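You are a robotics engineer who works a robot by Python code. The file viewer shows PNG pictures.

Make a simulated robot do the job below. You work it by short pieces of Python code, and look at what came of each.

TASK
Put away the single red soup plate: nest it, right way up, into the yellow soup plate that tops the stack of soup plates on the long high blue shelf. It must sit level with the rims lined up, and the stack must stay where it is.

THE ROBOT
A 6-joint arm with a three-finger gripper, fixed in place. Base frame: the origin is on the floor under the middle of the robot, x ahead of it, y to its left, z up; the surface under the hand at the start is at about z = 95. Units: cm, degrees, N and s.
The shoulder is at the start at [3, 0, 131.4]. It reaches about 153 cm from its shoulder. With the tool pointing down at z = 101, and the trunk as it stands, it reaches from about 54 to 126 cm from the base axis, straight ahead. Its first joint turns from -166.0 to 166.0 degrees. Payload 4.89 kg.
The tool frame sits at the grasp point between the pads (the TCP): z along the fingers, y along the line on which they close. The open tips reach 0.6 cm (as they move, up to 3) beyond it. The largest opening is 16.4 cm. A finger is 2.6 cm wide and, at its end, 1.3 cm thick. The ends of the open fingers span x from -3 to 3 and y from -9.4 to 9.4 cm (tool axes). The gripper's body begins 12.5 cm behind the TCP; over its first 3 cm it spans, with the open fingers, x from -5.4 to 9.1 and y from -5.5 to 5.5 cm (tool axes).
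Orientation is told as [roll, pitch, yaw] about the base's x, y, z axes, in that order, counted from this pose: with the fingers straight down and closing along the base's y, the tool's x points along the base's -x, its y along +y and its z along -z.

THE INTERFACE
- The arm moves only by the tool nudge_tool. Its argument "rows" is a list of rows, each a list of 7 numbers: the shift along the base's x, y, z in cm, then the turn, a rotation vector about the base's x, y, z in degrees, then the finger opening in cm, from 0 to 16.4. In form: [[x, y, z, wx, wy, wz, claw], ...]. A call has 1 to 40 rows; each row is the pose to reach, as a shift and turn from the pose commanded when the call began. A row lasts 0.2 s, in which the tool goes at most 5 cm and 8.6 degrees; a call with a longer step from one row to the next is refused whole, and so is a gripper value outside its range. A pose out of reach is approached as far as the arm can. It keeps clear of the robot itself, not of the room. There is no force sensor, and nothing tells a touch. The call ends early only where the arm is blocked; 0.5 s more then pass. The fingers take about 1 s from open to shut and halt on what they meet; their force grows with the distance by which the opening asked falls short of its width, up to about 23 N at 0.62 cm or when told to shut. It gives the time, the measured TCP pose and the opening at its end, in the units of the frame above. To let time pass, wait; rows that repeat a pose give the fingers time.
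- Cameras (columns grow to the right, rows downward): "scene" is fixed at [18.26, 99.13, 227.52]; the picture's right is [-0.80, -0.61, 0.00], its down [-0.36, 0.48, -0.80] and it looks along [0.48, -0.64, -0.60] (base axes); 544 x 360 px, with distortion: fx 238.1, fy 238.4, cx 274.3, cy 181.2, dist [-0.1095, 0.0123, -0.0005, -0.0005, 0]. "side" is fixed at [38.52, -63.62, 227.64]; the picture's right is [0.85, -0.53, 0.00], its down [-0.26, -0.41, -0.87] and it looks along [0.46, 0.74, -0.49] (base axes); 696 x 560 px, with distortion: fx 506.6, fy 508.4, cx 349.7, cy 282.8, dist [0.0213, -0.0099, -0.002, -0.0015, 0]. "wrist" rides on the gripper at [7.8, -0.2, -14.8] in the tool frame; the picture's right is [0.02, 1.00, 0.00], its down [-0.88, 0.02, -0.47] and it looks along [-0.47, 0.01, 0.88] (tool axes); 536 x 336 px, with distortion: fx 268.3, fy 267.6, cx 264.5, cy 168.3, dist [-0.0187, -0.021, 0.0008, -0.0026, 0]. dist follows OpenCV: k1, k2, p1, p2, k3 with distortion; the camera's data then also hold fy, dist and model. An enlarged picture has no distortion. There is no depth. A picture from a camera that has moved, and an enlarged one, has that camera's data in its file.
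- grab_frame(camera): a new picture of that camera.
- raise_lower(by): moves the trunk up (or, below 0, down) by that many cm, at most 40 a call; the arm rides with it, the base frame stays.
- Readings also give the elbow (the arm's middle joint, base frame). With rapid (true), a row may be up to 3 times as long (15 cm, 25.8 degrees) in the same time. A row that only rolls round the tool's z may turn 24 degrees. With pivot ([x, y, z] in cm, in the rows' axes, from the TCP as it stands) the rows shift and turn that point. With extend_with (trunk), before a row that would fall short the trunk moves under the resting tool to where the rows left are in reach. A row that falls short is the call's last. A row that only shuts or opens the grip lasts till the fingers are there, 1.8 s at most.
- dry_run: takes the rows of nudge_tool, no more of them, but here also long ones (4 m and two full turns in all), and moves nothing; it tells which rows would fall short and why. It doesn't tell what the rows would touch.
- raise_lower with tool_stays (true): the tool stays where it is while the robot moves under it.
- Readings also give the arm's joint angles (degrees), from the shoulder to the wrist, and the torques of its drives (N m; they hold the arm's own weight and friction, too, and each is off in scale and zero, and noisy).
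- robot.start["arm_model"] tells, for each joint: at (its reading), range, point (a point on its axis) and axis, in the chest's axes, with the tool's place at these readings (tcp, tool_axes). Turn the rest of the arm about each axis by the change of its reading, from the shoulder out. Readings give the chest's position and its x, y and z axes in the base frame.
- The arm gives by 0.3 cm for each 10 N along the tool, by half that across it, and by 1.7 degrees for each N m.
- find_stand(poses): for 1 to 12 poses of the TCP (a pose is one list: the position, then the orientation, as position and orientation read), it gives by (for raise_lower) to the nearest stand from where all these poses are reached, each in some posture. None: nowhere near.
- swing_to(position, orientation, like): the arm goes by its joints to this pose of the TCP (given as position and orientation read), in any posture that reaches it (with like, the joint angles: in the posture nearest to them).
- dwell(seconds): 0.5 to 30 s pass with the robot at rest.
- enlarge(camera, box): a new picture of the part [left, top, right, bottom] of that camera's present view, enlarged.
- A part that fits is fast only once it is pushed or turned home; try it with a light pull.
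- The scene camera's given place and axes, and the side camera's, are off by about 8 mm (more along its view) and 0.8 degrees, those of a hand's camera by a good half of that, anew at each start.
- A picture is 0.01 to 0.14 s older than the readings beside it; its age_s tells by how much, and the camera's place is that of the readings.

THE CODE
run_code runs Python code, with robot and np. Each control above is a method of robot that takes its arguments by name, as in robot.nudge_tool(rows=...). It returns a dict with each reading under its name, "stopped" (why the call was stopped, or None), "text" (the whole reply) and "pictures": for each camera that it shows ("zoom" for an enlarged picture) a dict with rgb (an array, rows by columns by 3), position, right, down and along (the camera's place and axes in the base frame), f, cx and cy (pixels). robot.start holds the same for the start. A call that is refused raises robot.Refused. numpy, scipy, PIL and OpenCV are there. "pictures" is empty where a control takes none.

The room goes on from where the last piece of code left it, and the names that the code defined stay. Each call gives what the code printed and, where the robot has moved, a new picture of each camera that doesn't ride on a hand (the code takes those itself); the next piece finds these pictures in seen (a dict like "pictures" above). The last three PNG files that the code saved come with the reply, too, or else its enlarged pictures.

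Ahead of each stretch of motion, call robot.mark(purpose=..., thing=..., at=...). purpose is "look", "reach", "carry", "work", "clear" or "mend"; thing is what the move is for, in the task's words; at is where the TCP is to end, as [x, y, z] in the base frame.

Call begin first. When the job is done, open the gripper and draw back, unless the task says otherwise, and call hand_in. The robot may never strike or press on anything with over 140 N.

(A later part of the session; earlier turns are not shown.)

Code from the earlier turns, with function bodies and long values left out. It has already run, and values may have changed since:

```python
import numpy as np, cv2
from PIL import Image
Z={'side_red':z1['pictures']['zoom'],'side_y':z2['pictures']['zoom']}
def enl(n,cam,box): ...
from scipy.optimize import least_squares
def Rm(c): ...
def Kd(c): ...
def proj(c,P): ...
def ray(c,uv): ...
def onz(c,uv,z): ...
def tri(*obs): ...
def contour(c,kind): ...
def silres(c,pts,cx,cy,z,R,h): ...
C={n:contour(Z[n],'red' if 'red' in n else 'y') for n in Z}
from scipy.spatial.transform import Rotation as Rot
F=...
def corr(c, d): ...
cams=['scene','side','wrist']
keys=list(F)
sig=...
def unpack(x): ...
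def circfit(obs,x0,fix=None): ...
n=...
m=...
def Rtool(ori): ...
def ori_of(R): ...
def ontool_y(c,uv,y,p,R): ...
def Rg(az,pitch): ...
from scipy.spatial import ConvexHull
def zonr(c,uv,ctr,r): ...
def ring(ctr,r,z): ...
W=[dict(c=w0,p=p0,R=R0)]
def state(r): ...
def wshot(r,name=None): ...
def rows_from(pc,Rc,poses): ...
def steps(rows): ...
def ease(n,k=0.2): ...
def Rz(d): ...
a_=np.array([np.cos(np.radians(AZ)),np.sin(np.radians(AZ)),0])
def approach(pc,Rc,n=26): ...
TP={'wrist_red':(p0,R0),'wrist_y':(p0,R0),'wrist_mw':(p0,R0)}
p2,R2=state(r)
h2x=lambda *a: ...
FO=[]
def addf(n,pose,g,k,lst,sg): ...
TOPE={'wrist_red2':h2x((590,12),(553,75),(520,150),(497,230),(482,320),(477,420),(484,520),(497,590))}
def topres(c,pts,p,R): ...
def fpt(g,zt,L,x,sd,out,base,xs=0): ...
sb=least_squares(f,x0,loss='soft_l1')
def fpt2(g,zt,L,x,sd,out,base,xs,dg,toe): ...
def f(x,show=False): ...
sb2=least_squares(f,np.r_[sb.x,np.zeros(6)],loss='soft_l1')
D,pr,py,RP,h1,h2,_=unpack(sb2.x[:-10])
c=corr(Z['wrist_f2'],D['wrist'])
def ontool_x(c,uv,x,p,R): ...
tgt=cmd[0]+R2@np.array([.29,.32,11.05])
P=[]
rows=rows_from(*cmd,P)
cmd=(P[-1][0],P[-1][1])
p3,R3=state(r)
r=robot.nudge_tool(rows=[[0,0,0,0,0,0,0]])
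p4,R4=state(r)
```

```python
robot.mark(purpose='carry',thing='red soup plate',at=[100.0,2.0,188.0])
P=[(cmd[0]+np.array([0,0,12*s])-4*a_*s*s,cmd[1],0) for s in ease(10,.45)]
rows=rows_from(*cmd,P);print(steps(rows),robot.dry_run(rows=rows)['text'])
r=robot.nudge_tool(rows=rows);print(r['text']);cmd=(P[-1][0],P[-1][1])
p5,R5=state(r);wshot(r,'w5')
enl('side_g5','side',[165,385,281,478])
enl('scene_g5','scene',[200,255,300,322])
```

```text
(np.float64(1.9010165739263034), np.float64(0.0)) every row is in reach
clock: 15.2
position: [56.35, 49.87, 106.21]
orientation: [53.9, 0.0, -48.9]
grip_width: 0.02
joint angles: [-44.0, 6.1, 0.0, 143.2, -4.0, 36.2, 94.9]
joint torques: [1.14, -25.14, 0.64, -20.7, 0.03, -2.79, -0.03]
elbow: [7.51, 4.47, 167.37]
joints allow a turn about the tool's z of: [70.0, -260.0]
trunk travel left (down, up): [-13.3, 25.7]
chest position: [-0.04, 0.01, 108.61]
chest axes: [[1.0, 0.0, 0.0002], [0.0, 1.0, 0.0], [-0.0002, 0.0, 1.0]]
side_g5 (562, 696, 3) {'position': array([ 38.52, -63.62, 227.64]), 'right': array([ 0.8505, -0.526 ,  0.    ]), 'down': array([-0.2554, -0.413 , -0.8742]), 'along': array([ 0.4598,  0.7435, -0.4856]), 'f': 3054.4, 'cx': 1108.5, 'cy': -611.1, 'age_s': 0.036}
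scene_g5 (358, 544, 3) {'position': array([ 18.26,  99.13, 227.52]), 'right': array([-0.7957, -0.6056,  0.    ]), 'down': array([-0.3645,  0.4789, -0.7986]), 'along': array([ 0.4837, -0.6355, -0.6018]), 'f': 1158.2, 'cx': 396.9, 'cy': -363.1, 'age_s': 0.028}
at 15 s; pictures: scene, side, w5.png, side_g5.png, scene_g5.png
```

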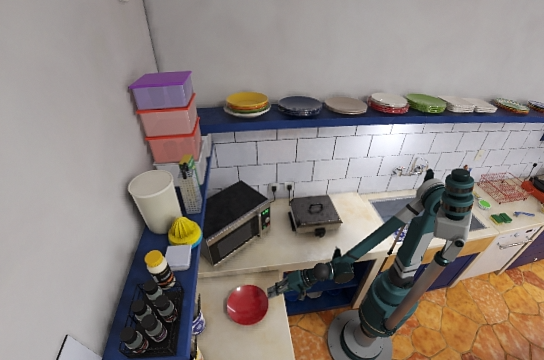

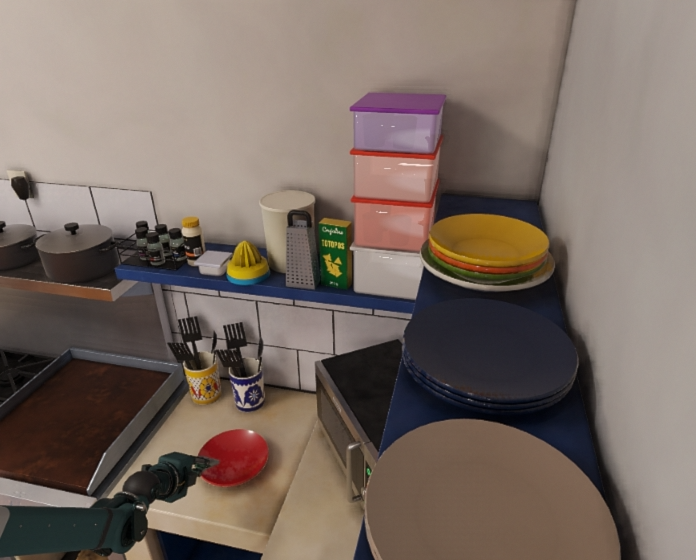

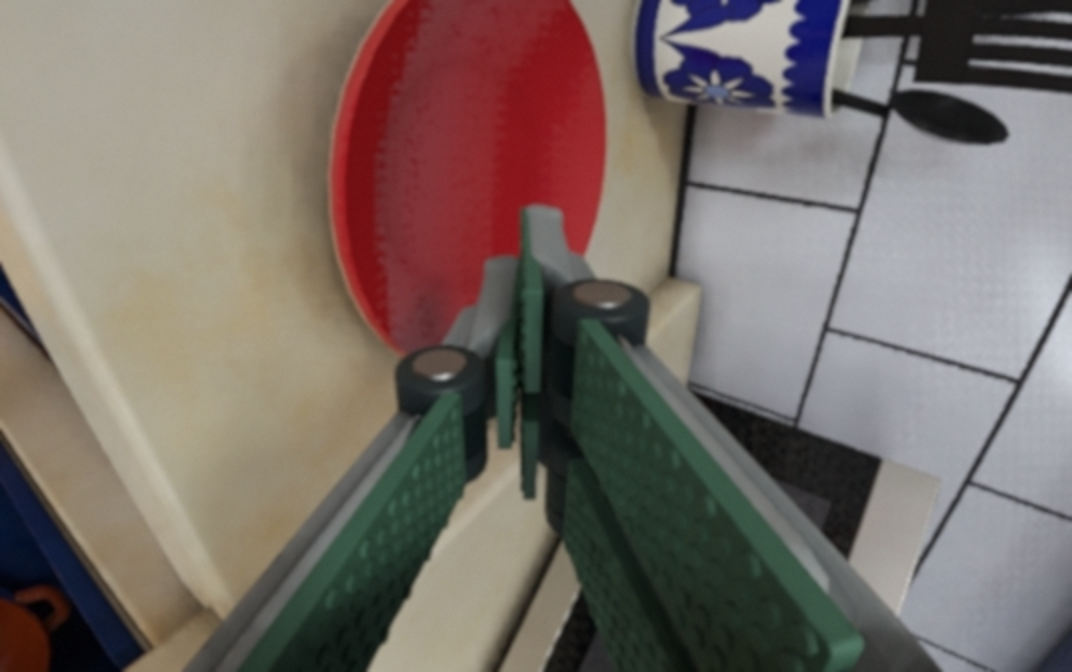

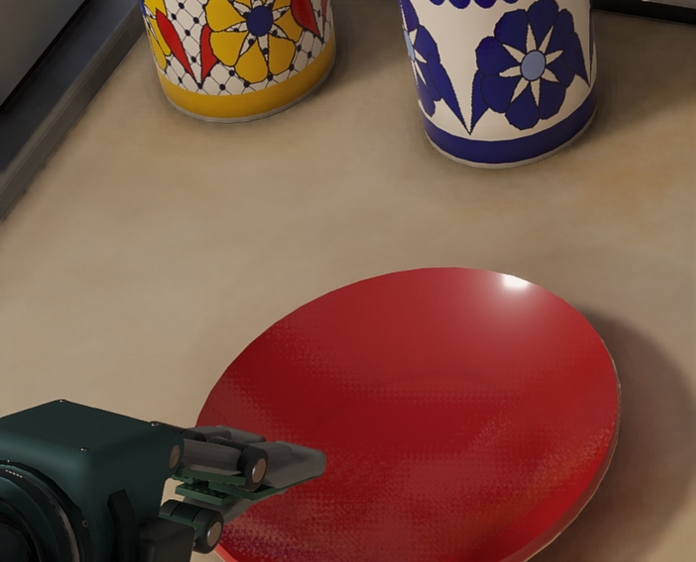

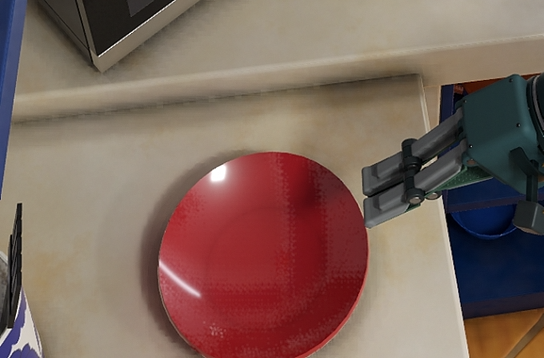

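```python
enl('side_red5','side',[178,412,294,505])
enl('scene_red5','scene',[205,272,305,338])
enl('wrist_red5','wrist',[100,0,390,200]);TP['wrist_red5']=(p5,R5)
def fitplate(obs,x0,tilt=False,R=11.6,h=1.0):
    # obs: list of (cam, silhouette pts, sigma px)
    def model(x):
        Rr=Rot.from_rotvec(np.radians([x[3],x[4],0])).as_matrix() if tilt else np.eye(3)
        L=np.r_[ring([0,0],R,0),ring([0,0],R,-h),ring([0,0],6.7,-4.6)]
        return L@Rr.T+x[:3]
    def f(x):
        M=model(x);out=[]
        for c,pts,sg in obs:
            E=ConvexHull(proj(c,M)).equations;out.append(((pts@E[:,:2].T+E[:,2]).max(1)+.5)/sg)
        return np.concatenate(out)
    s=least_squares(f,np.r_[x0,[0,0]] if tilt and len(x0)==3 else x0,loss='cauchy');return s
def cam(n): return corr(Z[n],D[n.split('_')[0]])
def obs_of(ns,kind='red',step=8):
    o=[]
    for n in ns:
        k=contour(Z[n],kind);H,Wd=Z[n]['rgb'].shape[:2]
        k=k[(k[:,0]>4)&(k[:,1]>4)&(k[:,0]<Wd-5)&(k[:,1]<H-5)];o.append((cam(n),k[::step],1.))
    return o
for ns in (['side_red5','scene_red5'],['side_red5','scene_red5','wrist_red5']):
    s=fitplate(obs_of(ns),pr);print(ns,s.x.round(2),np.median(abs(s.fun)).round(2))
pr2=s.x.copy()
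s=fitplate(obs_of(ns),pr,True);print(s.x.round(2))
print(pr2@m,pr2@n if not isinstance(n,str) else '')
```

```text
side_red5 (562, 696, 3) {'position': array([ 38.52, -63.62, 227.64]), 'right': array([ 0.8505, -0.526 ,  0.    ]), 'down': array([-0.2554, -0.413 , -0.8742]), 'along': array([ 0.4598,  0.7435, -0.4856]), 'f': 3050.2, 'cx': 1029.5, 'cy': -771.4, 'age_s': 0.036}
scene_red5 (358, 544, 3) {'position': array([ 18.26,  99.13, 227.52]), 'right': array([-0.7957, -0.6056,  0.    ]), 'down': array([-0.3645,  0.4789, -0.7986]), 'along': array([ 0.4837, -0.6355, -0.6018]), 'f': 1147.0, 'cx': 371.1, 'cy': -444.5, 'age_s': 0.028}
wrist_red5 (332, 536, 3) {'position': array([ 42.24,  47.77, 114.64]), 'right': array([0.4291, 0.4038, 0.808 ]), 'down': array([ 0.3007, -0.9074,  0.2937]), 'along': array([ 0.8518,  0.117 , -0.5107]), 'f': 432.9, 'cx': 299.6, 'cy': 280.1, 'age_s': 0.039}
['side_red5', 'scene_red5'] [66.52 58.93 95.1 ] 0.38
['side_red5', 'scene_red5', 'wrist_red5'] [66.53 58.93 95.09] 0.47
[6.653e+01 5.892e+01 9.510e+01 6.000e-02 2.900e-01]
88.7117190037319 -5.378607769004259
at 15 s; pictures: side_red5.png, scene_red5.png, wrist_red5.png
```

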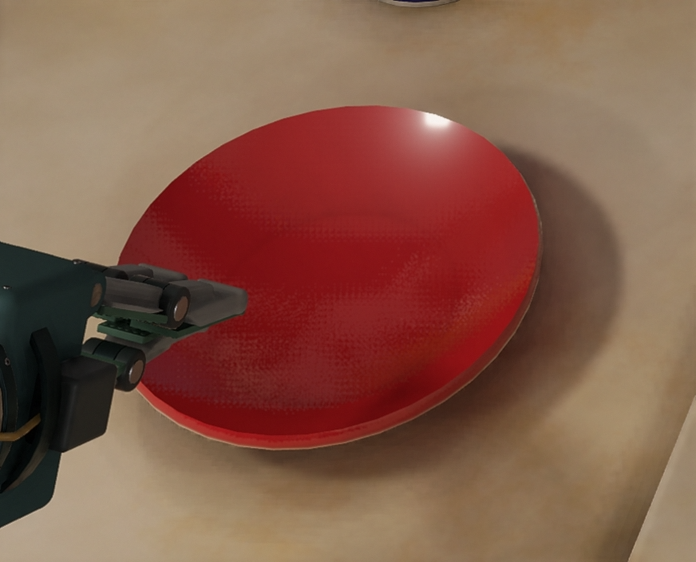

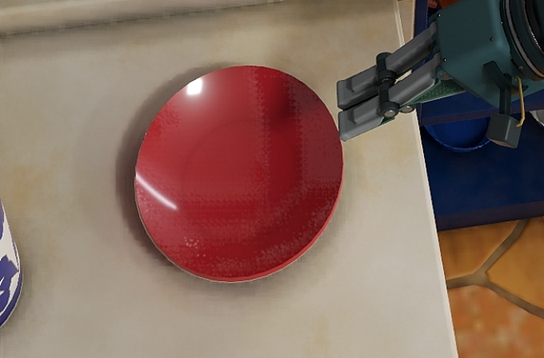

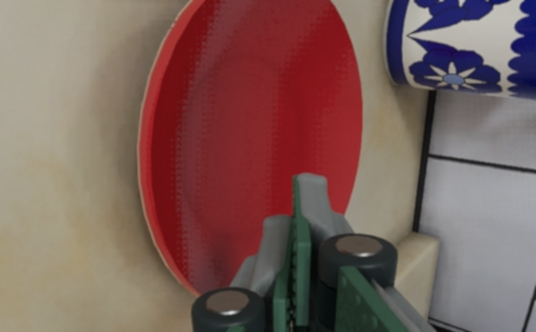

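```python
nn=np.array([-1,1,0])/2**.5; mm=np.array([1,1,0])/2**.5
enl('wrist_e5','wrist',[0,60,260,336]);TP['wrist_e5']=(p5,R5)
enl('side_e5','side',[170,490,286,560])
enl('scene_e5','scene',[240,300,330,360])
Image.fromarray(Z['wrist_e5']['rgb']).resize((1072,664),Image.BICUBIC).save('wrist_e5.png')
Image.fromarray(Z['scene_e5']['rgb']).resize((1088,716),Image.BICUBIC).save('scene_e5.png')
cw2=corr(W[2]['c'],D['wrist']);cw5=corr(W[-1]['c'],D['wrist'])
for z in (89,89.5,90,90.5,91):
    print(z,'w2 hl',(onz(cw2,h2x((187,5),(250,230),(315,430)),z)@mm).round(2),'w5 hl',(onz(cw5,h2x((0,160),(100,370),(215,595)),z)@mm).round(2),'side',(onz(cam('side_f2'),[(265,433),(690,529)],z)@mm).round(2),'scene outer',(onz(cam('scene_red5'),[(421,140),(455,355)],z)@mm).round(2))
# cup base, back grout line
for z in (89.5,90,90.5,91,91.5):
    print(z,'back line w2',(onz(cw2,h2x((748,110),(727,268)),z)@mm).round(2),'w5',(onz(cw5,h2x((686,110),(671,272)),z)@mm).round(2),'side',(onz(cam('side_mw'),[(40,186),(178,208)],z)@mm).round(2))
```

```text
wrist_e5 (332, 536, 3) {'position': array([ 42.24,  47.77, 114.64]), 'right': array([0.4291, 0.4038, 0.808 ]), 'down': array([ 0.3007, -0.9074,  0.2937]), 'along': array([ 0.8518,  0.117 , -0.5107]), 'f': 300.3, 'cx': 348.7, 'cy': 128.4, 'age_s': 0.039}
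side_e5 (562, 696, 3) {'position': array([ 38.52, -63.62, 227.64]), 'right': array([ 0.8505, -0.526 ,  0.    ]), 'down': array([-0.2554, -0.413 , -0.8742]), 'along': array([ 0.4598,  0.7435, -0.4856]), 'f': 3056.6, 'cx': 1077.4, 'cy': -1136.0, 'age_s': 0.036}
scene_e5 (358, 544, 3) {'position': array([ 18.26,  99.13, 227.52]), 'right': array([-0.7957, -0.6056,  0.    ]), 'down': array([-0.3645,  0.4789, -0.7986]), 'along': array([ 0.4837, -0.6355, -0.6018]), 'f': 1207.5, 'cx': 212.5, 'cy': -619.5, 'age_s': 0.028}
89 w2 hl [68.05 67.98 68.14] w5 hl [67.84 67.78 67.49] side [68.35 68.23] scene outer [67.25 67.47]
89.5 w2 hl [67.82 67.75 67.9 ] w5 hl [67.77 67.71 67.42] side [68.04 67.92] scene outer [67.31 67.53]
90 w2 hl [67.59 67.52 67.67] w5 hl [67.69 67.63 67.35] side [67.73 67.6 ] scene outer [67.36 67.59]
90.5 w2 hl [67.35 67.29 67.43] w5 hl [67.61 67.56 67.28] side [67.41 67.29] scene outer [67.42 67.64]
91 w2 hl [67.12 67.05 67.19] w5 hl [67.54 67.48 67.21] side [67.1  66.98] scene outer [67.48 67.7 ]
89.5 back line w2 [130.53 133.21] w5 [129.64 130.74] side [129.19 129.1 ]
90 back line w2 [128.7  131.32] w5 [128.35 129.43] side [128.66 128.56]
90.5 back line w2 [126.87 129.42] w5 [127.06 128.11] side [128.13 128.03]
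91 back line w2 [125.04 127.52] w5 [125.77 126.8 ] side [127.59 127.5 ]
91.5 back line w2 [123.21 125.62] w5 [124.48 125.49] side [127.06 126.96]
at 15 s; pictures: side_e5.png, wrist_e5.png, scene_e5.png
```

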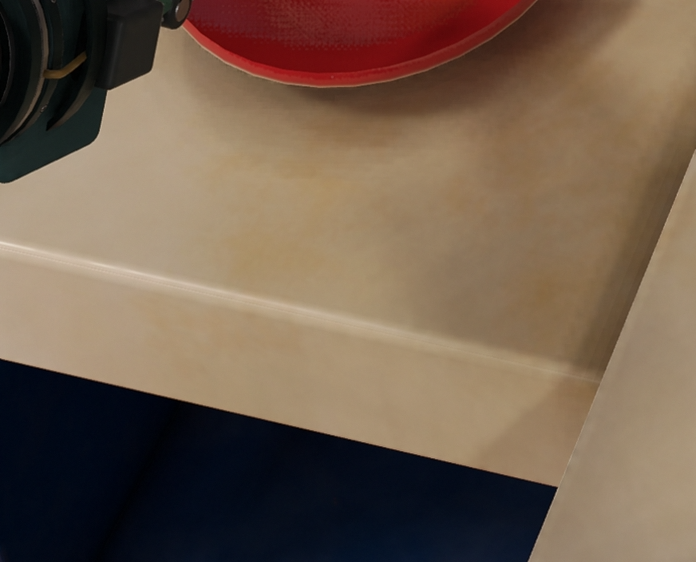

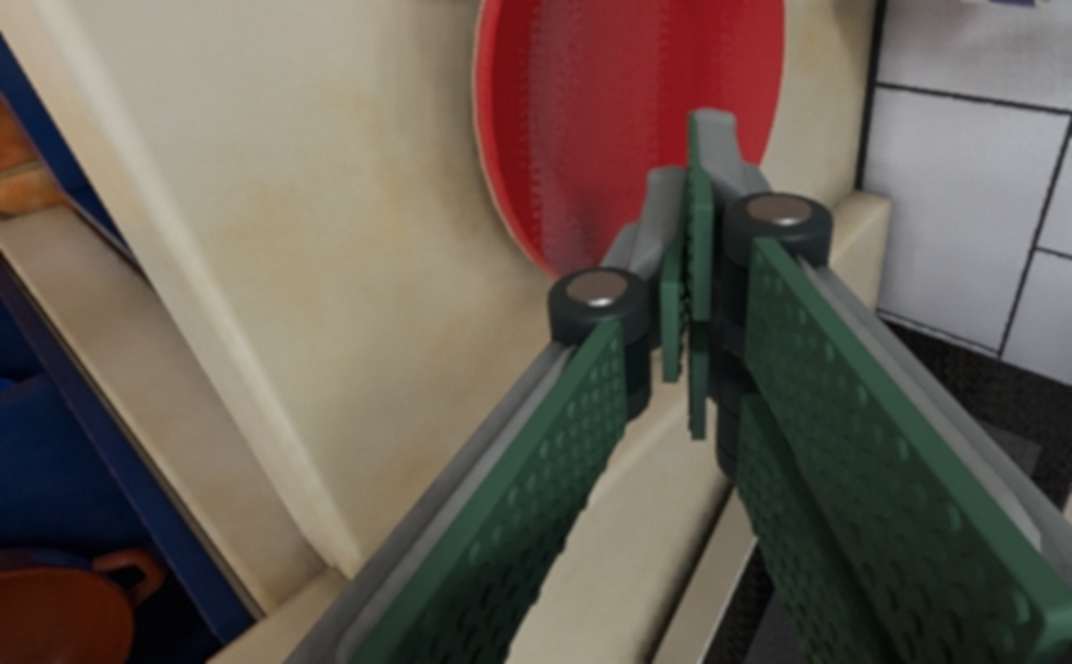

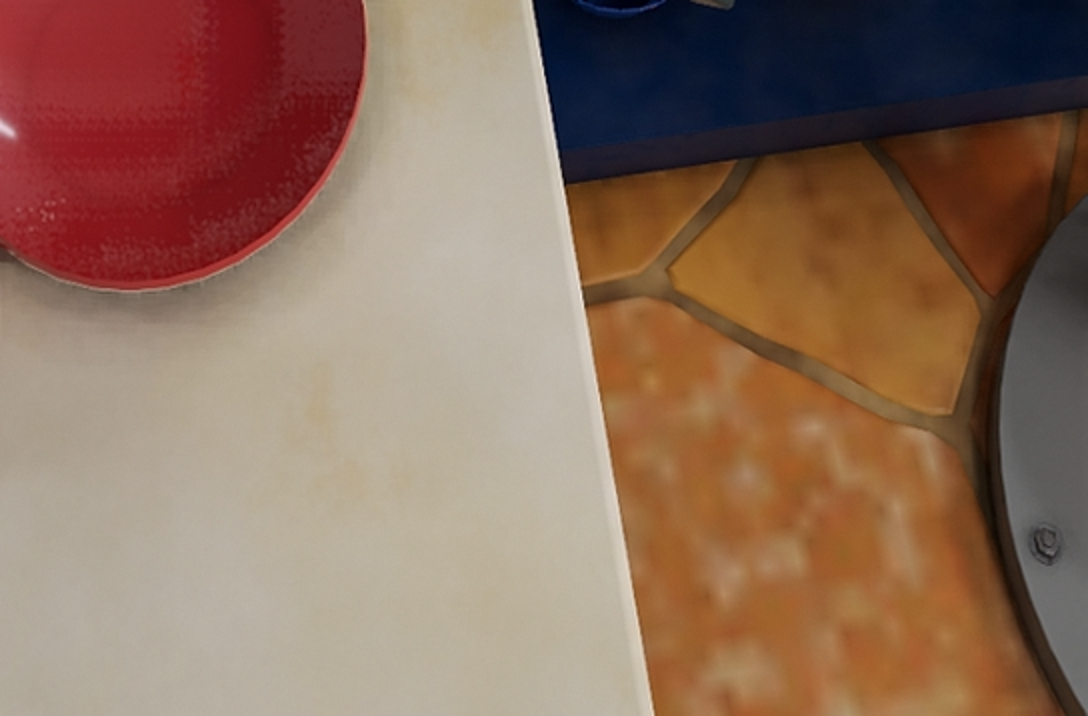

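```python
def gpose(ctr,az,d,pitch=36,gap=None,op=None):
    # TCP for thumb overlap d past the rim's lower edge, with the wall centred between the pads
    a=np.array([np.cos(np.radians(az)),np.sin(np.radians(az)),0]);R=Rg(az,pitch)
    B=ctr-11.6*a+[0,0,-1.05]
    return B+R[:,2]*(d-2.45)+R[:,1]*0.6,R
for mc in (88.7,80,73):
  for az in (41.5,45,55):
    ctr=pr2+(mc-pr2@mm)*mm
    p,R=gpose(ctr,az,4.0);p_,R_=gpose(ctr,az,5.4)
    rows=rows_from(*cmd,[(p,R,2),(p_,R_,2)])
    print(mc,az,p.round(1),robot.find_stand(poses=[list(p)+list(ori_of(R)),list(p_)+list(ori_of(R_))])['text'],robot.dry_run(rows=rows)['text'])
```

```text
88.7 41.5 [59.  52.3 93.6] by: 0.0 every row is in reach
88.7 45 [59.5 51.9 93.6] by: 0.0 every row is in reach
88.7 55 [60.8 50.7 93.6] by: 0.0 every row is in reach
80 41.5 [52.9 46.1 93.6] by: 0.0 every row is in reach
80 45 [53.3 45.7 93.6] by: 0.0 every row is in reach
80 55 [54.6 44.6 93.6] by: 0.0 every row is in reach
73 41.5 [47.9 41.2 93.6] by: -10.0 would fall short: row 1, 2 (row 1: joint 3 at its end (1 is at the shoulder); short by 1.9 cm and 0.0 degrees; the last pose is in reach with the trunk moved by -5.0 cm; with extend_with the robot looks for a place from which the rows are in reach)
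73 45 [48.4 40.7 93.6] by: -10.0 would fall short: row 1, 2 (row 1: joint 3 at its end (1 is at the shoulder); short by 1.9 cm and 0.0 degrees; the last pose is in reach with the trunk moved by -5.0 cm; with extend_with the robot looks for a place from which the rows are in reach)
73 55 [49.7 39.6 93.6] by: -10.0 would fall short: row 1, 2 (row 1: joint 3 at its end (1 is at the shoulder); short by 1.5 cm and 1.0 degrees; the last pose is in reach with the trunk moved by -5.0 cm; with extend_with the robot looks for a place from which the rows are in reach)
at 15 s; pictures: scene, side
```

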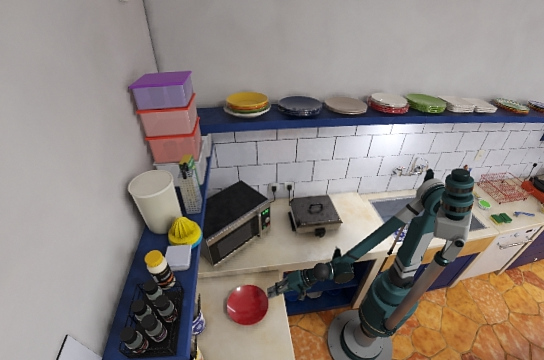

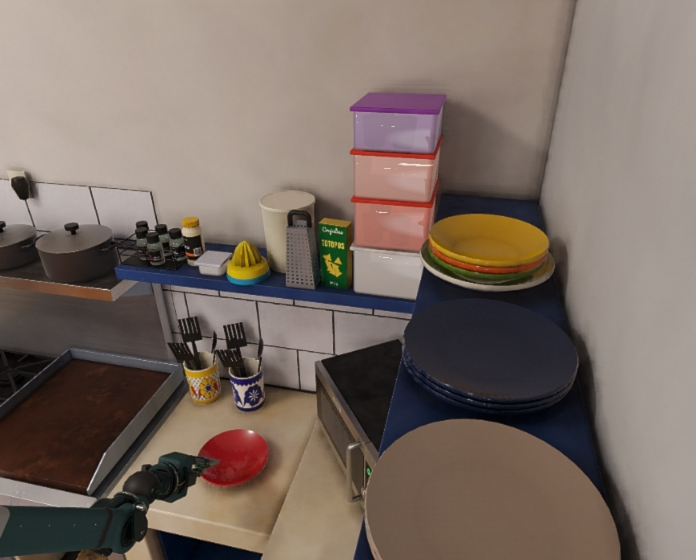

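```python
AZ=43.; a_=np.array([np.cos(np.radians(AZ)),np.sin(np.radians(AZ)),0])
def gpose(ctr,az,d,yo=0.75,pitch=36):
    a=np.array([np.cos(np.radians(az)),np.sin(np.radians(az)),0]);R=Rg(az,pitch)
    return ctr-11.6*a+[0,0,-1.05]+R[:,2]*(d-2.45)+R[:,1]*yo,R
print('B in tool at first grip',((pr-11.6*np.array([np.cos(np.radians(41.3)),np.sin(np.radians(41.3)),0])+[0,0,-1.05]-p3)@R3).round(2))
g1,Rg1=gpose(pr2,AZ,3.2)
robot.mark(purpose='mend',thing='red soup plate',at=[float(v) for v in g1.round(1)])
r=robot.raise_lower(by=-6);print(r['text'])
pc,Rc=state(r)
from scipy.spatial.transform import Slerp
def bez(pts,s):
    pts=[np.array(p,float) for p in pts]
    while len(pts)>1: pts=[(1-s)*a+s*b for a,b in zip(pts,pts[1:])]
    return pts[0]
def bezpath(pts,ss):
    u=np.linspace(0,1,400);B=np.array([bez(pts,x) for x in u]);L=np.r_[0,np.cumsum(np.linalg.norm(np.diff(B,axis=0),axis=1))]
    return [bez(pts,np.interp(s*L[-1],L,u)) for s in ss]
def slerp(Ra,Rb,s): return Slerp([0,1],Rot.from_matrix([Ra,Rb]))(float(np.clip(s,0,1))).as_matrix()
pre=g1-5.0*Rg1[:,2]
ss=ease(7,.45)
P=[(p,slerp(Rc,Rg1,s),2.2) for p,s in zip(bezpath([pc,pre-2.5*Rg1[:,2],pre],ss),ss)]
rows=rows_from(pc,Rc,P);print(steps(rows),robot.dry_run(rows=rows)['text'])
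r=robot.nudge_tool(rows=rows);print(r['text']);cmd=(P[-1][0],P[-1][1])
p6,R6=state(r);wshot(r,'w6')
enl('wrist_red6','wrist',[170,0,400,180]);TP['wrist_red6']=(p6,R6)
print('B in tool',((pr2-11.6*a_+[0,0,-1.05]-p6)@R6).round(2))
def overlay(n,ctr,Rr=np.eye(3),name=None,sc=2,extra=None):
    c=cam(n);im=np.array(Image.fromarray(Z[n]['rgb']).resize((Z[n]['rgb'].shape[1]*sc,Z[n]['rgb'].shape[0]*sc),Image.BICUBIC))
    for L,col in ((ring([0,0],11.6,0),(0,255,255)),(ring([0,0],11.6,-1.05),(0,255,0)),(ring([0,0],6.65,-3.6),(255,255,255))):
        Pw=L[::2]@Rr.T+ctr;Pw=Pw[((Pw-c['position'])@c['along'])>2]
        for u,v in proj(c,Pw): cv2.circle(im,(int(round((u+.5)*sc-.5)),int(round((v+.5)*sc-.5))),1,col,-1)
    Image.fromarray(im).save((name or n)+'.png')
overlay('wrist_red6',pr2)
```

```text
B in tool at first grip [ 0.11 -0.43 -0.6 ]
clock: 16.5
position: [56.27, 49.91, 100.18]
orientation: [54.0, -0.1, -48.9]
grip_width: 0.02
joint angles: [-44.0, 6.1, 0.0, 143.3, -4.0, 36.1, 94.9]
joint torques: [1.81, -26.09, 0.52, -21.73, 0.07, -2.76, -0.05]
elbow: [7.43, 4.47, 161.39]
trunk travel left (down, up): [-7.3, 31.7]
chest position: [-0.18, -0.07, 102.49]
chest axes: [[1.0, 0.0, 0.0001], [0.0, 1.0, 0.0001], [-0.0001, -0.0001, 1.0]]
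(np.float64(0.8679331516747592), np.float64(0.40057762053849355)) every row is in reach
clock: 18.2
position: [55.87, 48.86, 97.07]
orientation: [53.7, 0.1, -47.0]
grip_width: 2.21
joint angles: [-42.6, 9.0, 0.0, 148.2, 0.7, 36.1, 89.2]
joint torques: [1.02, -28.38, 0.7, -18.73, 0.15, -2.71, 0.01]
elbow: [9.74, 6.29, 161.2]
joints allow a turn about the tool's z of: [80.0, -260.0]
trunk travel left (down, up): [-7.3, 31.7]
chest position: [-0.17, -0.05, 102.49]
chest axes: [[1.0, 0.0, -0.0001], [0.0, 1.0, -0.0001], [0.0001, 0.0001, 1.0]]
wrist_red6 (332, 536, 3) {'position': array([ 41.77,  46.27, 105.58]), 'right': array([0.4171, 0.4172, 0.8075]), 'down': array([ 0.3305, -0.8972,  0.2928]), 'along': array([ 0.8467,  0.1447, -0.512 ]), 'f': 480.4, 'cx': 228.5, 'cy': 310.7, 'age_s': 0.029}
B in tool [ 0.08 -0.63  4.26]
at 18 s; pictures: scene, side, w6.png, wrist_red6.png
```

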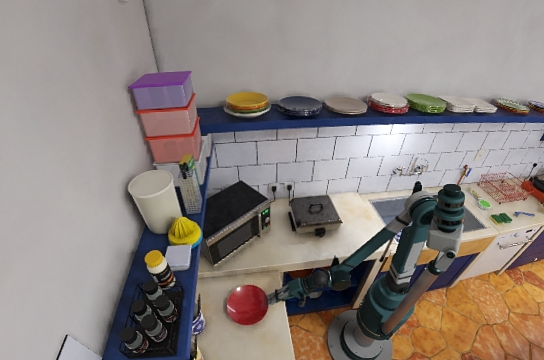

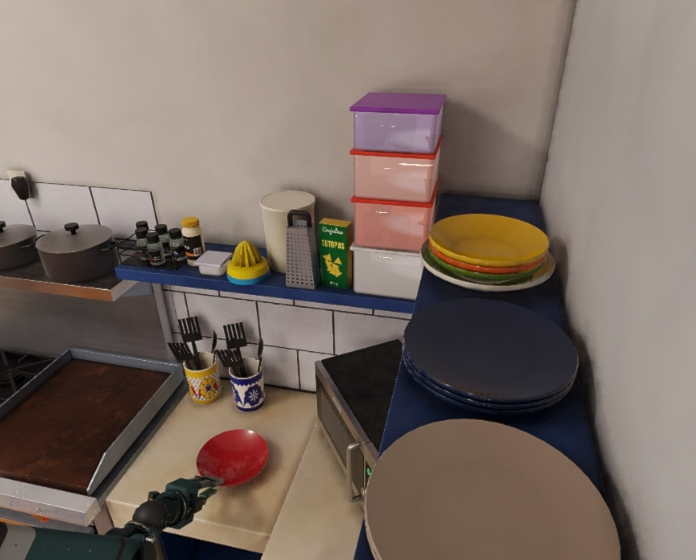

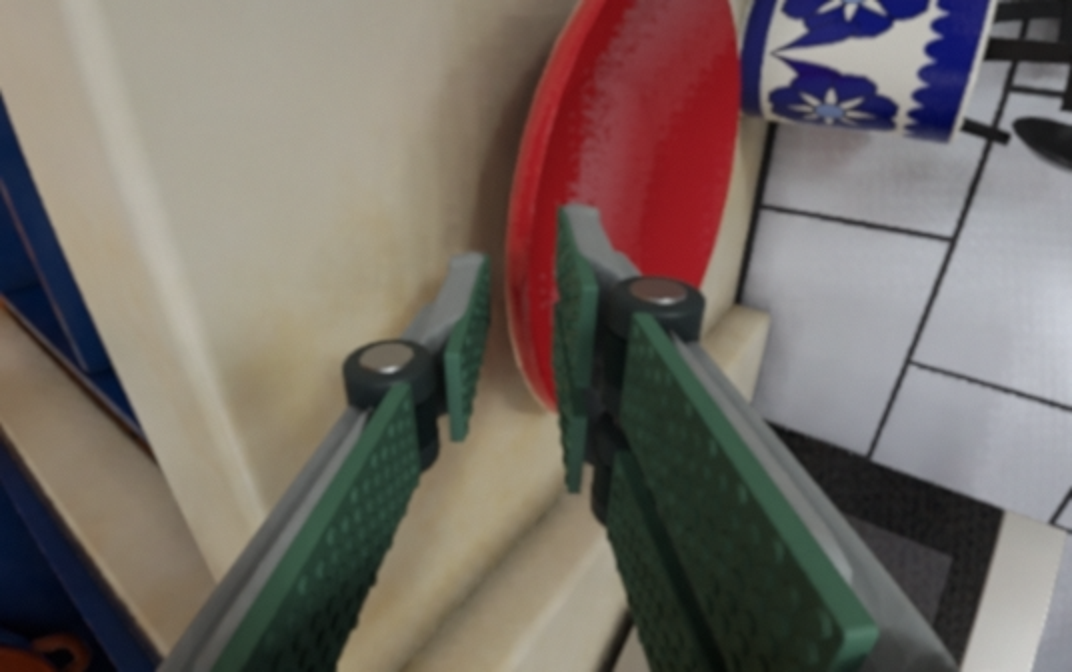

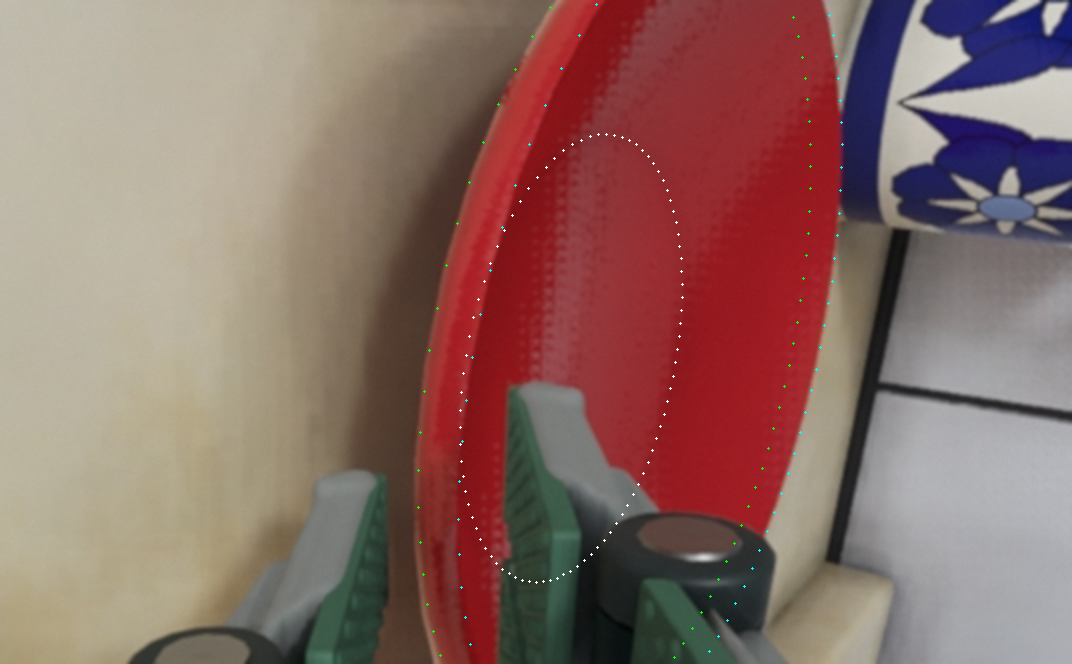

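```python
P=[(cmd[0]+(g1-cmd[0])*s,Rg1,2.2) for s in ease(6,.45)]+[(g1,Rg1,0)]
rows=rows_from(*cmd,P)
r=robot.nudge_tool(rows=rows);print(r['text']);cmd=(g1,Rg1)
p7,R7=state(r);wshot(r)
enl('wrist_g7','wrist',[165,40,365,200]);TP['wrist_g7']=(p7,R7)
if 0.8<r['grip_width']<1.6 and not r['stopped']:
    dv=(73.8-pr2@mm)*mm
    P=[(g1+dv*s+[0,0,0.15*min(1,4*s)],Rg1,0) for s in ease(16,.35)]
    rows=rows_from(*cmd,P);dr=robot.dry_run(rows=rows)['text'];print(steps(rows),dr)
    if 'every row' in dr:
        robot.mark(purpose='mend',thing='red soup plate',at=[float(v) for v in P[-1][0].round(1)])
        r=robot.nudge_tool(rows=rows);print(r['text']);cmd=(P[-1][0],P[-1][1])
        p8,R8=state(r);wshot(r)
        enl('wrist_g8','wrist',[170,0,400,180]);TP['wrist_g8']=(p8,R8)
        pr3=pr2+dv
        enl('side_g8','side',[150,440,276,541]);enl('scene_g8','scene',[225,270,325,336])
        for n in ('wrist_g8','side_g8','scene_g8'): overlay(n,pr3)
```

```text
clock: 20.5
position: [58.86, 51.65, 94.06]
orientation: [53.9, 0.2, -47.0]
grip_width: 0.99
joint angles: [-42.6, 15.5, 0.0, 151.3, 0.8, 36.1, 89.2]
joint torques: [1.29, -31.77, 0.49, -18.66, 0.19, -3.47, -0.02]
elbow: [14.72, 10.83, 159.94]
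joints allow a turn about the tool's z of: [80.0, -260.0]
trunk travel left (down, up): [-7.3, 31.7]
chest position: [-0.17, -0.06, 102.48]
chest axes: [[1.0, 0.0, 0.0], [0.0, 1.0, 0.0], [0.0, 0.0, 1.0]]
wrist_g7 (332, 536, 3) {'position': array([ 44.74,  49.07, 102.72]), 'right': array([0.4193, 0.4151, 0.8074]), 'down': array([ 0.3303, -0.8981,  0.2902]), 'along': array([ 0.8456,  0.1451, -0.5136]), 'f': 548.4, 'cx': 265.9, 'cy': 266.5, 'age_s': 0.021}
(np.float64(1.2473712151850198), np.float64(0.0)) every row is in reach
clock: 24.4
position: [48.35, 41.06, 94.14]
orientation: [53.6, 0.3, -46.9]
grip_width: 0.99
joint angles: [-41.5, 4.4, 0.0, 155.4, 2.2, 36.5, 87.5]
joint torques: [0.98, -19.57, 0.37, -17.4, 0.53, -3.9, -0.15]
elbow: [6.56, 2.89, 161.53]
joints allow a turn about the tool's z of: [80.0, -260.0]
trunk travel left (down, up): [-7.3, 31.7]
chest position: [-0.16, -0.06, 102.49]
chest axes: [[1.0, 0.0, -0.0001], [0.0, 1.0, 0.0], [0.0001, 0.0, 1.0]]
wrist_g8 (332, 536, 3) {'position': array([ 34.24,  38.41, 103.02]), 'right': array([0.4213, 0.4194, 0.8042]), 'down': array([ 0.3318, -0.8965,  0.2937]), 'along': array([ 0.8441,  0.1431, -0.5168]), 'f': 480.4, 'cx': 228.5, 'cy': 310.7, 'age_s': 0.042}
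side_g8 (562, 696, 3) {'position': array([ 38.52, -63.62, 227.64]), 'right': array([ 0.8505, -0.526 ,  0.    ]), 'down': array([-0.2554, -0.413 , -0.8742]), 'along': array([ 0.4598,  0.7435, -0.4856]), 'f': 2812.9, 'cx': 1102.5, 'cy': -865.2, 'age_s': 0.039}
scene_g8 (358, 544, 3) {'position': array([ 18.26,  99.13, 227.52]), 'right': array([-0.7957, -0.6056,  0.    ]), 'down': array([-0.3645,  0.4789, -0.7986]), 'along': array([ 0.4837, -0.6355, -0.6018]), 'f': 1159.8, 'cx': 267.8, 'cy': -438.9, 'age_s': 0.031}
at 24 s; pictures: scene, side, wrist_g8.png, side_g8.png, scene_g8.png
```

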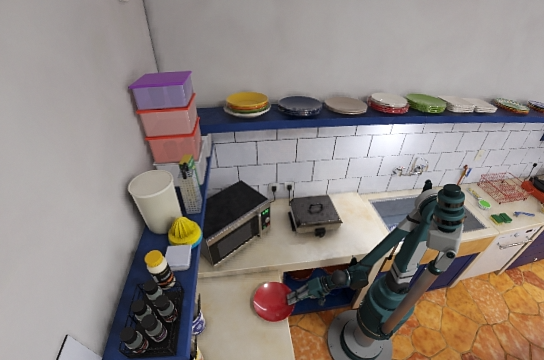

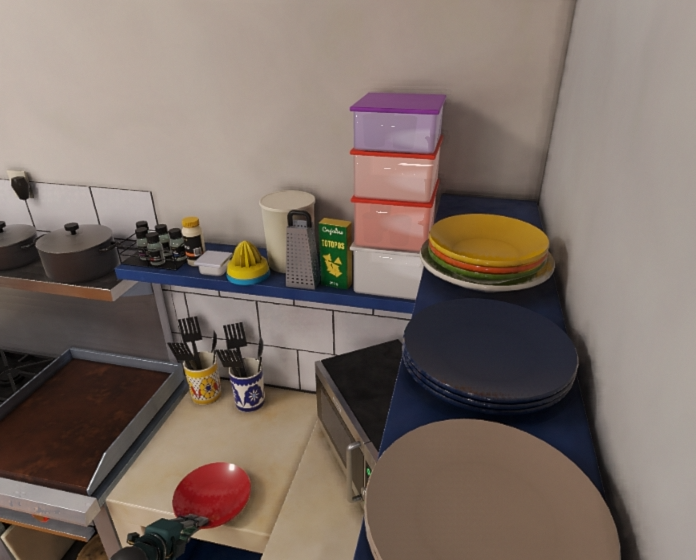

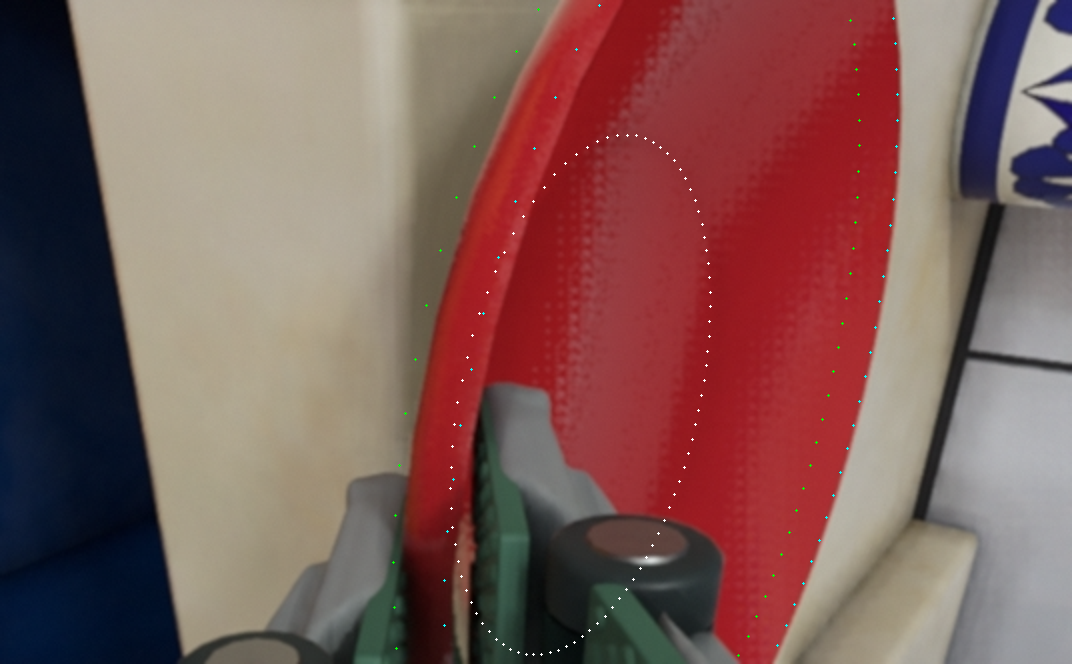

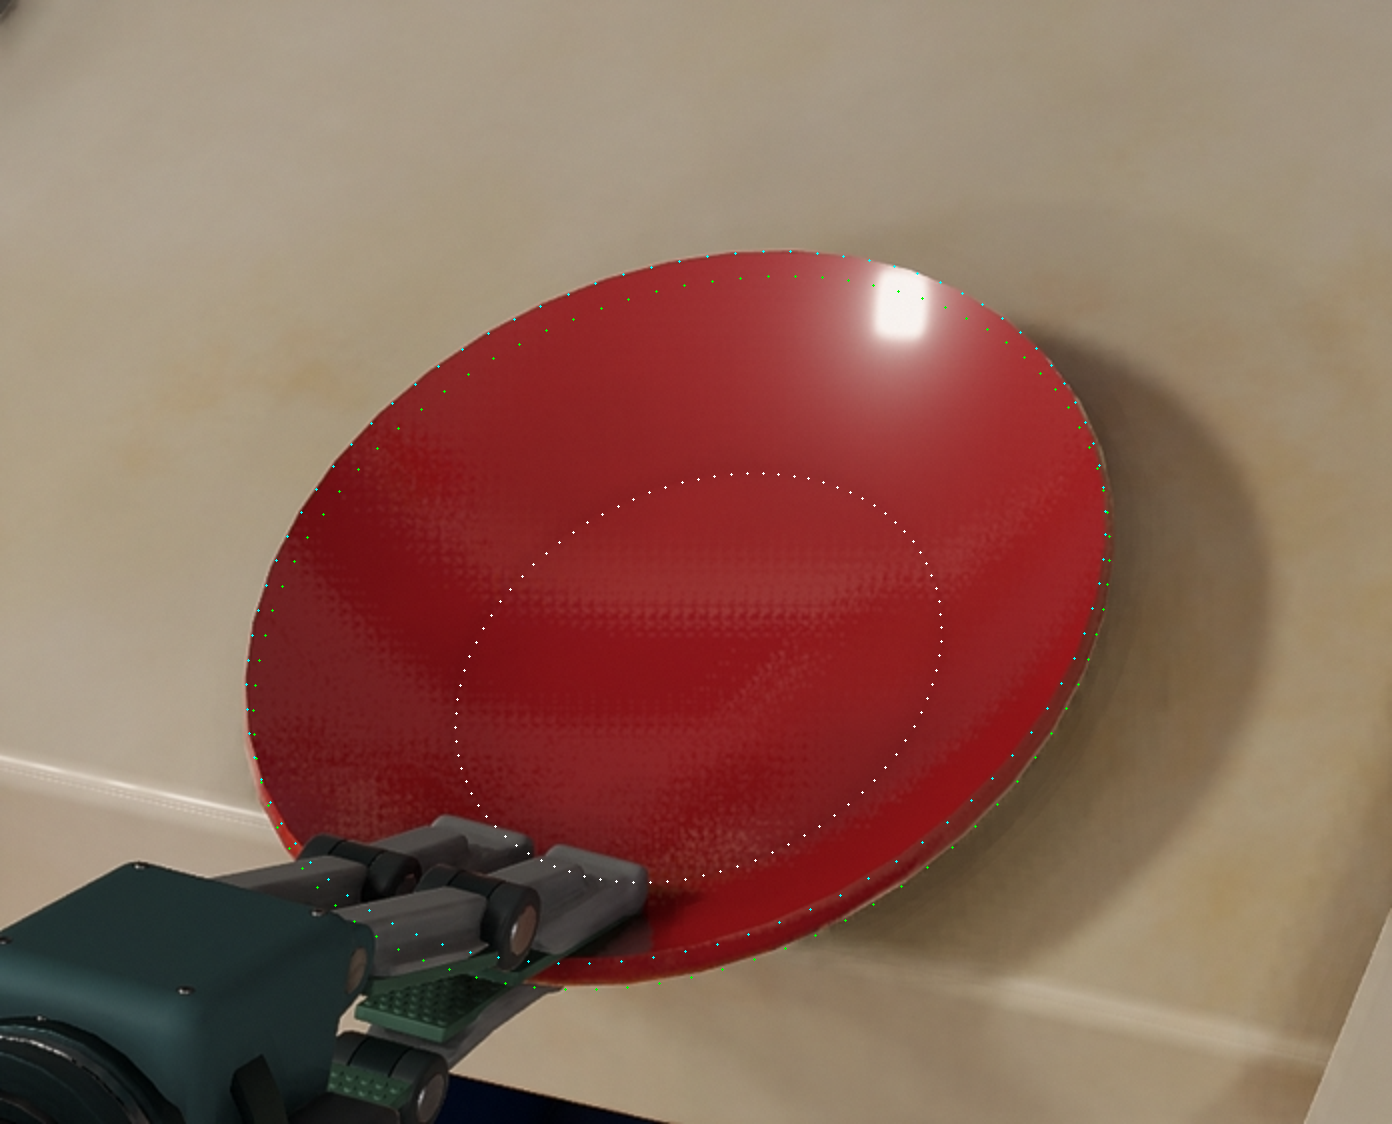

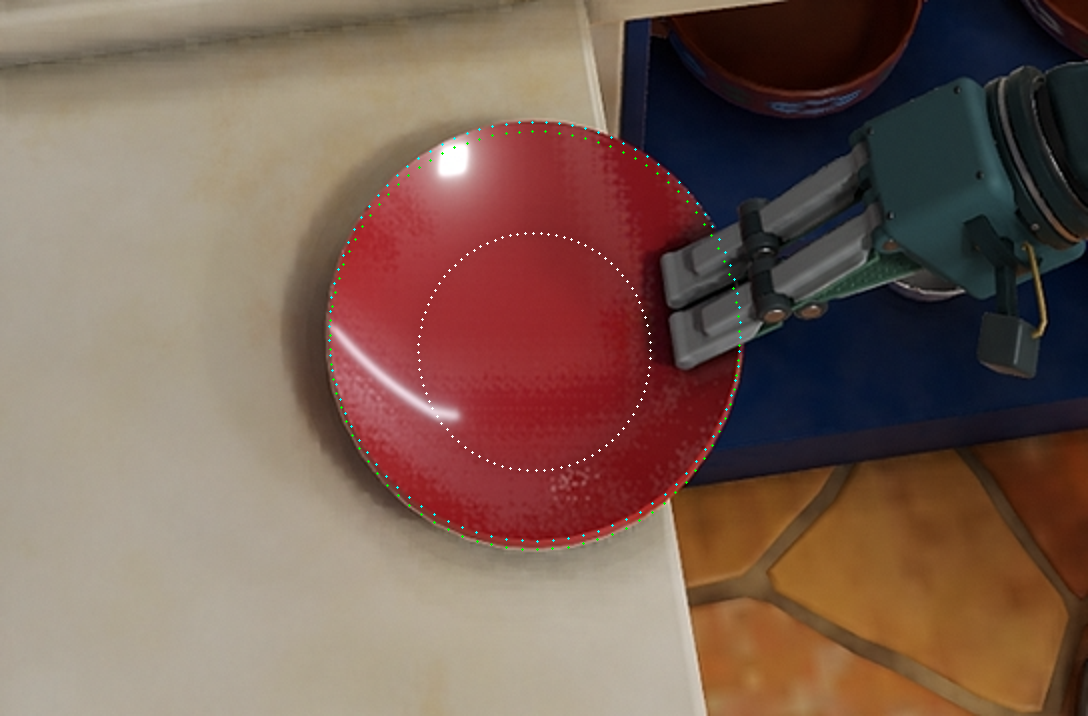

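```python
s=fitplate(obs_of(['side_g8','scene_g8','wrist_g8']),pr3,True);print(s.x.round(2),np.median(abs(s.fun)))
Rr=Rot.from_rotvec(np.radians([s.x[3],s.x[4],0])).as_matrix()
print('B in tool',((s.x[:3]+Rr@(-11.6*a_+[0,0,-1.05])-p8)@R8).round(2),'m',s.x[:3]@mm)
ctr=np.r_[s.x[:2]-0.05*a_[:2],95.08]
g2,_=gpose(ctr,AZ,5.2,0.6); g2=g2+(cmd[0]-p8)*[1,1,.5]
print(g2,((g2-cmd[0])@Rg1).round(2))
dd=(g2-cmd[0])@Rg1
robot.mark(purpose='mend',thing='red soup plate',at=[float(v) for v in g2.round(1)])
P=[(cmd[0],Rg1,2.2)]+[(cmd[0]+Rg1@(dd*[min(1,3*u),min(1,3*u),u]),Rg1,2.2) for u in ease(5,.45)]
rows=rows_from(*cmd,P);print(robot.dry_run(rows=rows)['text'])
r=robot.nudge_tool(rows=rows);print(r['text']);cmd=(P[-1][0],P[-1][1])
p9,R9=state(r);wshot(r)
enl('wrist_g9','wrist',[170,0,400,230]);TP['wrist_g9']=(p9,R9)
enl('side_g9','side',[150,440,276,541]);enl('scene_g9','scene',[225,270,325,336])
s=fitplate(obs_of(['side_g9','scene_g9','wrist_g9']),pr3,True);print(s.x.round(2),np.median(abs(s.fun)))
Rr=Rot.from_rotvec(np.radians([s.x[3],s.x[4],0])).as_matrix()
print('B in tool',((s.x[:3]+Rr@(-11.6*a_+[0,0,-1.05])-p9)@R9).round(2),'m',s.x[:3]@mm)
for n in ('wrist_g9','side_g9','scene_g9'): overlay(n,s.x[:3],Rr)
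```

```text
[56.   48.35 95.23 -0.25  0.23] 0.393501949546474
B in tool [ 0.12 -0.53 -0.9 ] m 73.79126230065877
[49.28736159 42.29126736 93.00921843] [ 0.12 -0.21  2.01]
every row is in reach
clock: 26.4
position: [49.34, 42.12, 93.04]
orientation: [54.1, 0.0, -47.0]
grip_width: 2.16
joint angles: [-41.7, 8.0, 0.0, 158.2, 1.9, 35.9, 87.8]
joint torques: [0.84, -22.36, 0.42, -15.09, 0.19, -2.72, -0.02]
elbow: [9.23, 5.37, 161.14]
joints allow a turn about the tool's z of: [80.0, -260.0]
trunk travel left (down, up): [-7.3, 31.7]
chest position: [-0.17, -0.06, 102.49]
chest axes: [[1.0, 0.0, 0.0], [0.0, 1.0, 0.0], [0.0, 0.0, 1.0]]
wrist_g9 (332, 536, 3) {'position': array([ 35.23,  39.58, 101.49]), 'right': array([0.4147, 0.4149, 0.8099]), 'down': array([ 0.3296, -0.898 ,  0.2913]), 'along': array([ 0.8482,  0.1461, -0.5092]), 'f': 377.3, 'cx': 237.0, 'cy': 243.9, 'age_s': 0.019}
side_g9 (562, 696, 3) {'position': array([ 38.52, -63.62, 227.64]), 'right': array([ 0.8505, -0.526 ,  0.    ]), 'down': array([-0.2554, -0.413 , -0.8742]), 'along': array([ 0.4598,  0.7435, -0.4856]), 'f': 2812.9, 'cx': 1102.5, 'cy': -865.2, 'age_s': 0.016}
scene_g9 (358, 544, 3) {'position': array([ 18.26,  99.13, 227.52]), 'right': array([-0.7957, -0.6056,  0.    ]), 'down': array([-0.3645,  0.4789, -0.7986]), 'along': array([ 0.4837, -0.6355, -0.6018]), 'f': 1159.8, 'cx': 267.8, 'cy': -438.9, 'age_s': 0.042}
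[5.599e+01 4.845e+01 9.504e+01 6.000e-02 0.000e+00] 0.5462262463453271
B in tool [ 0.09 -0.66 -2.51] m 73.84783824600248
at 26 s; pictures: scene, side, wrist_g9.png, side_g9.png, scene_g9.png
```

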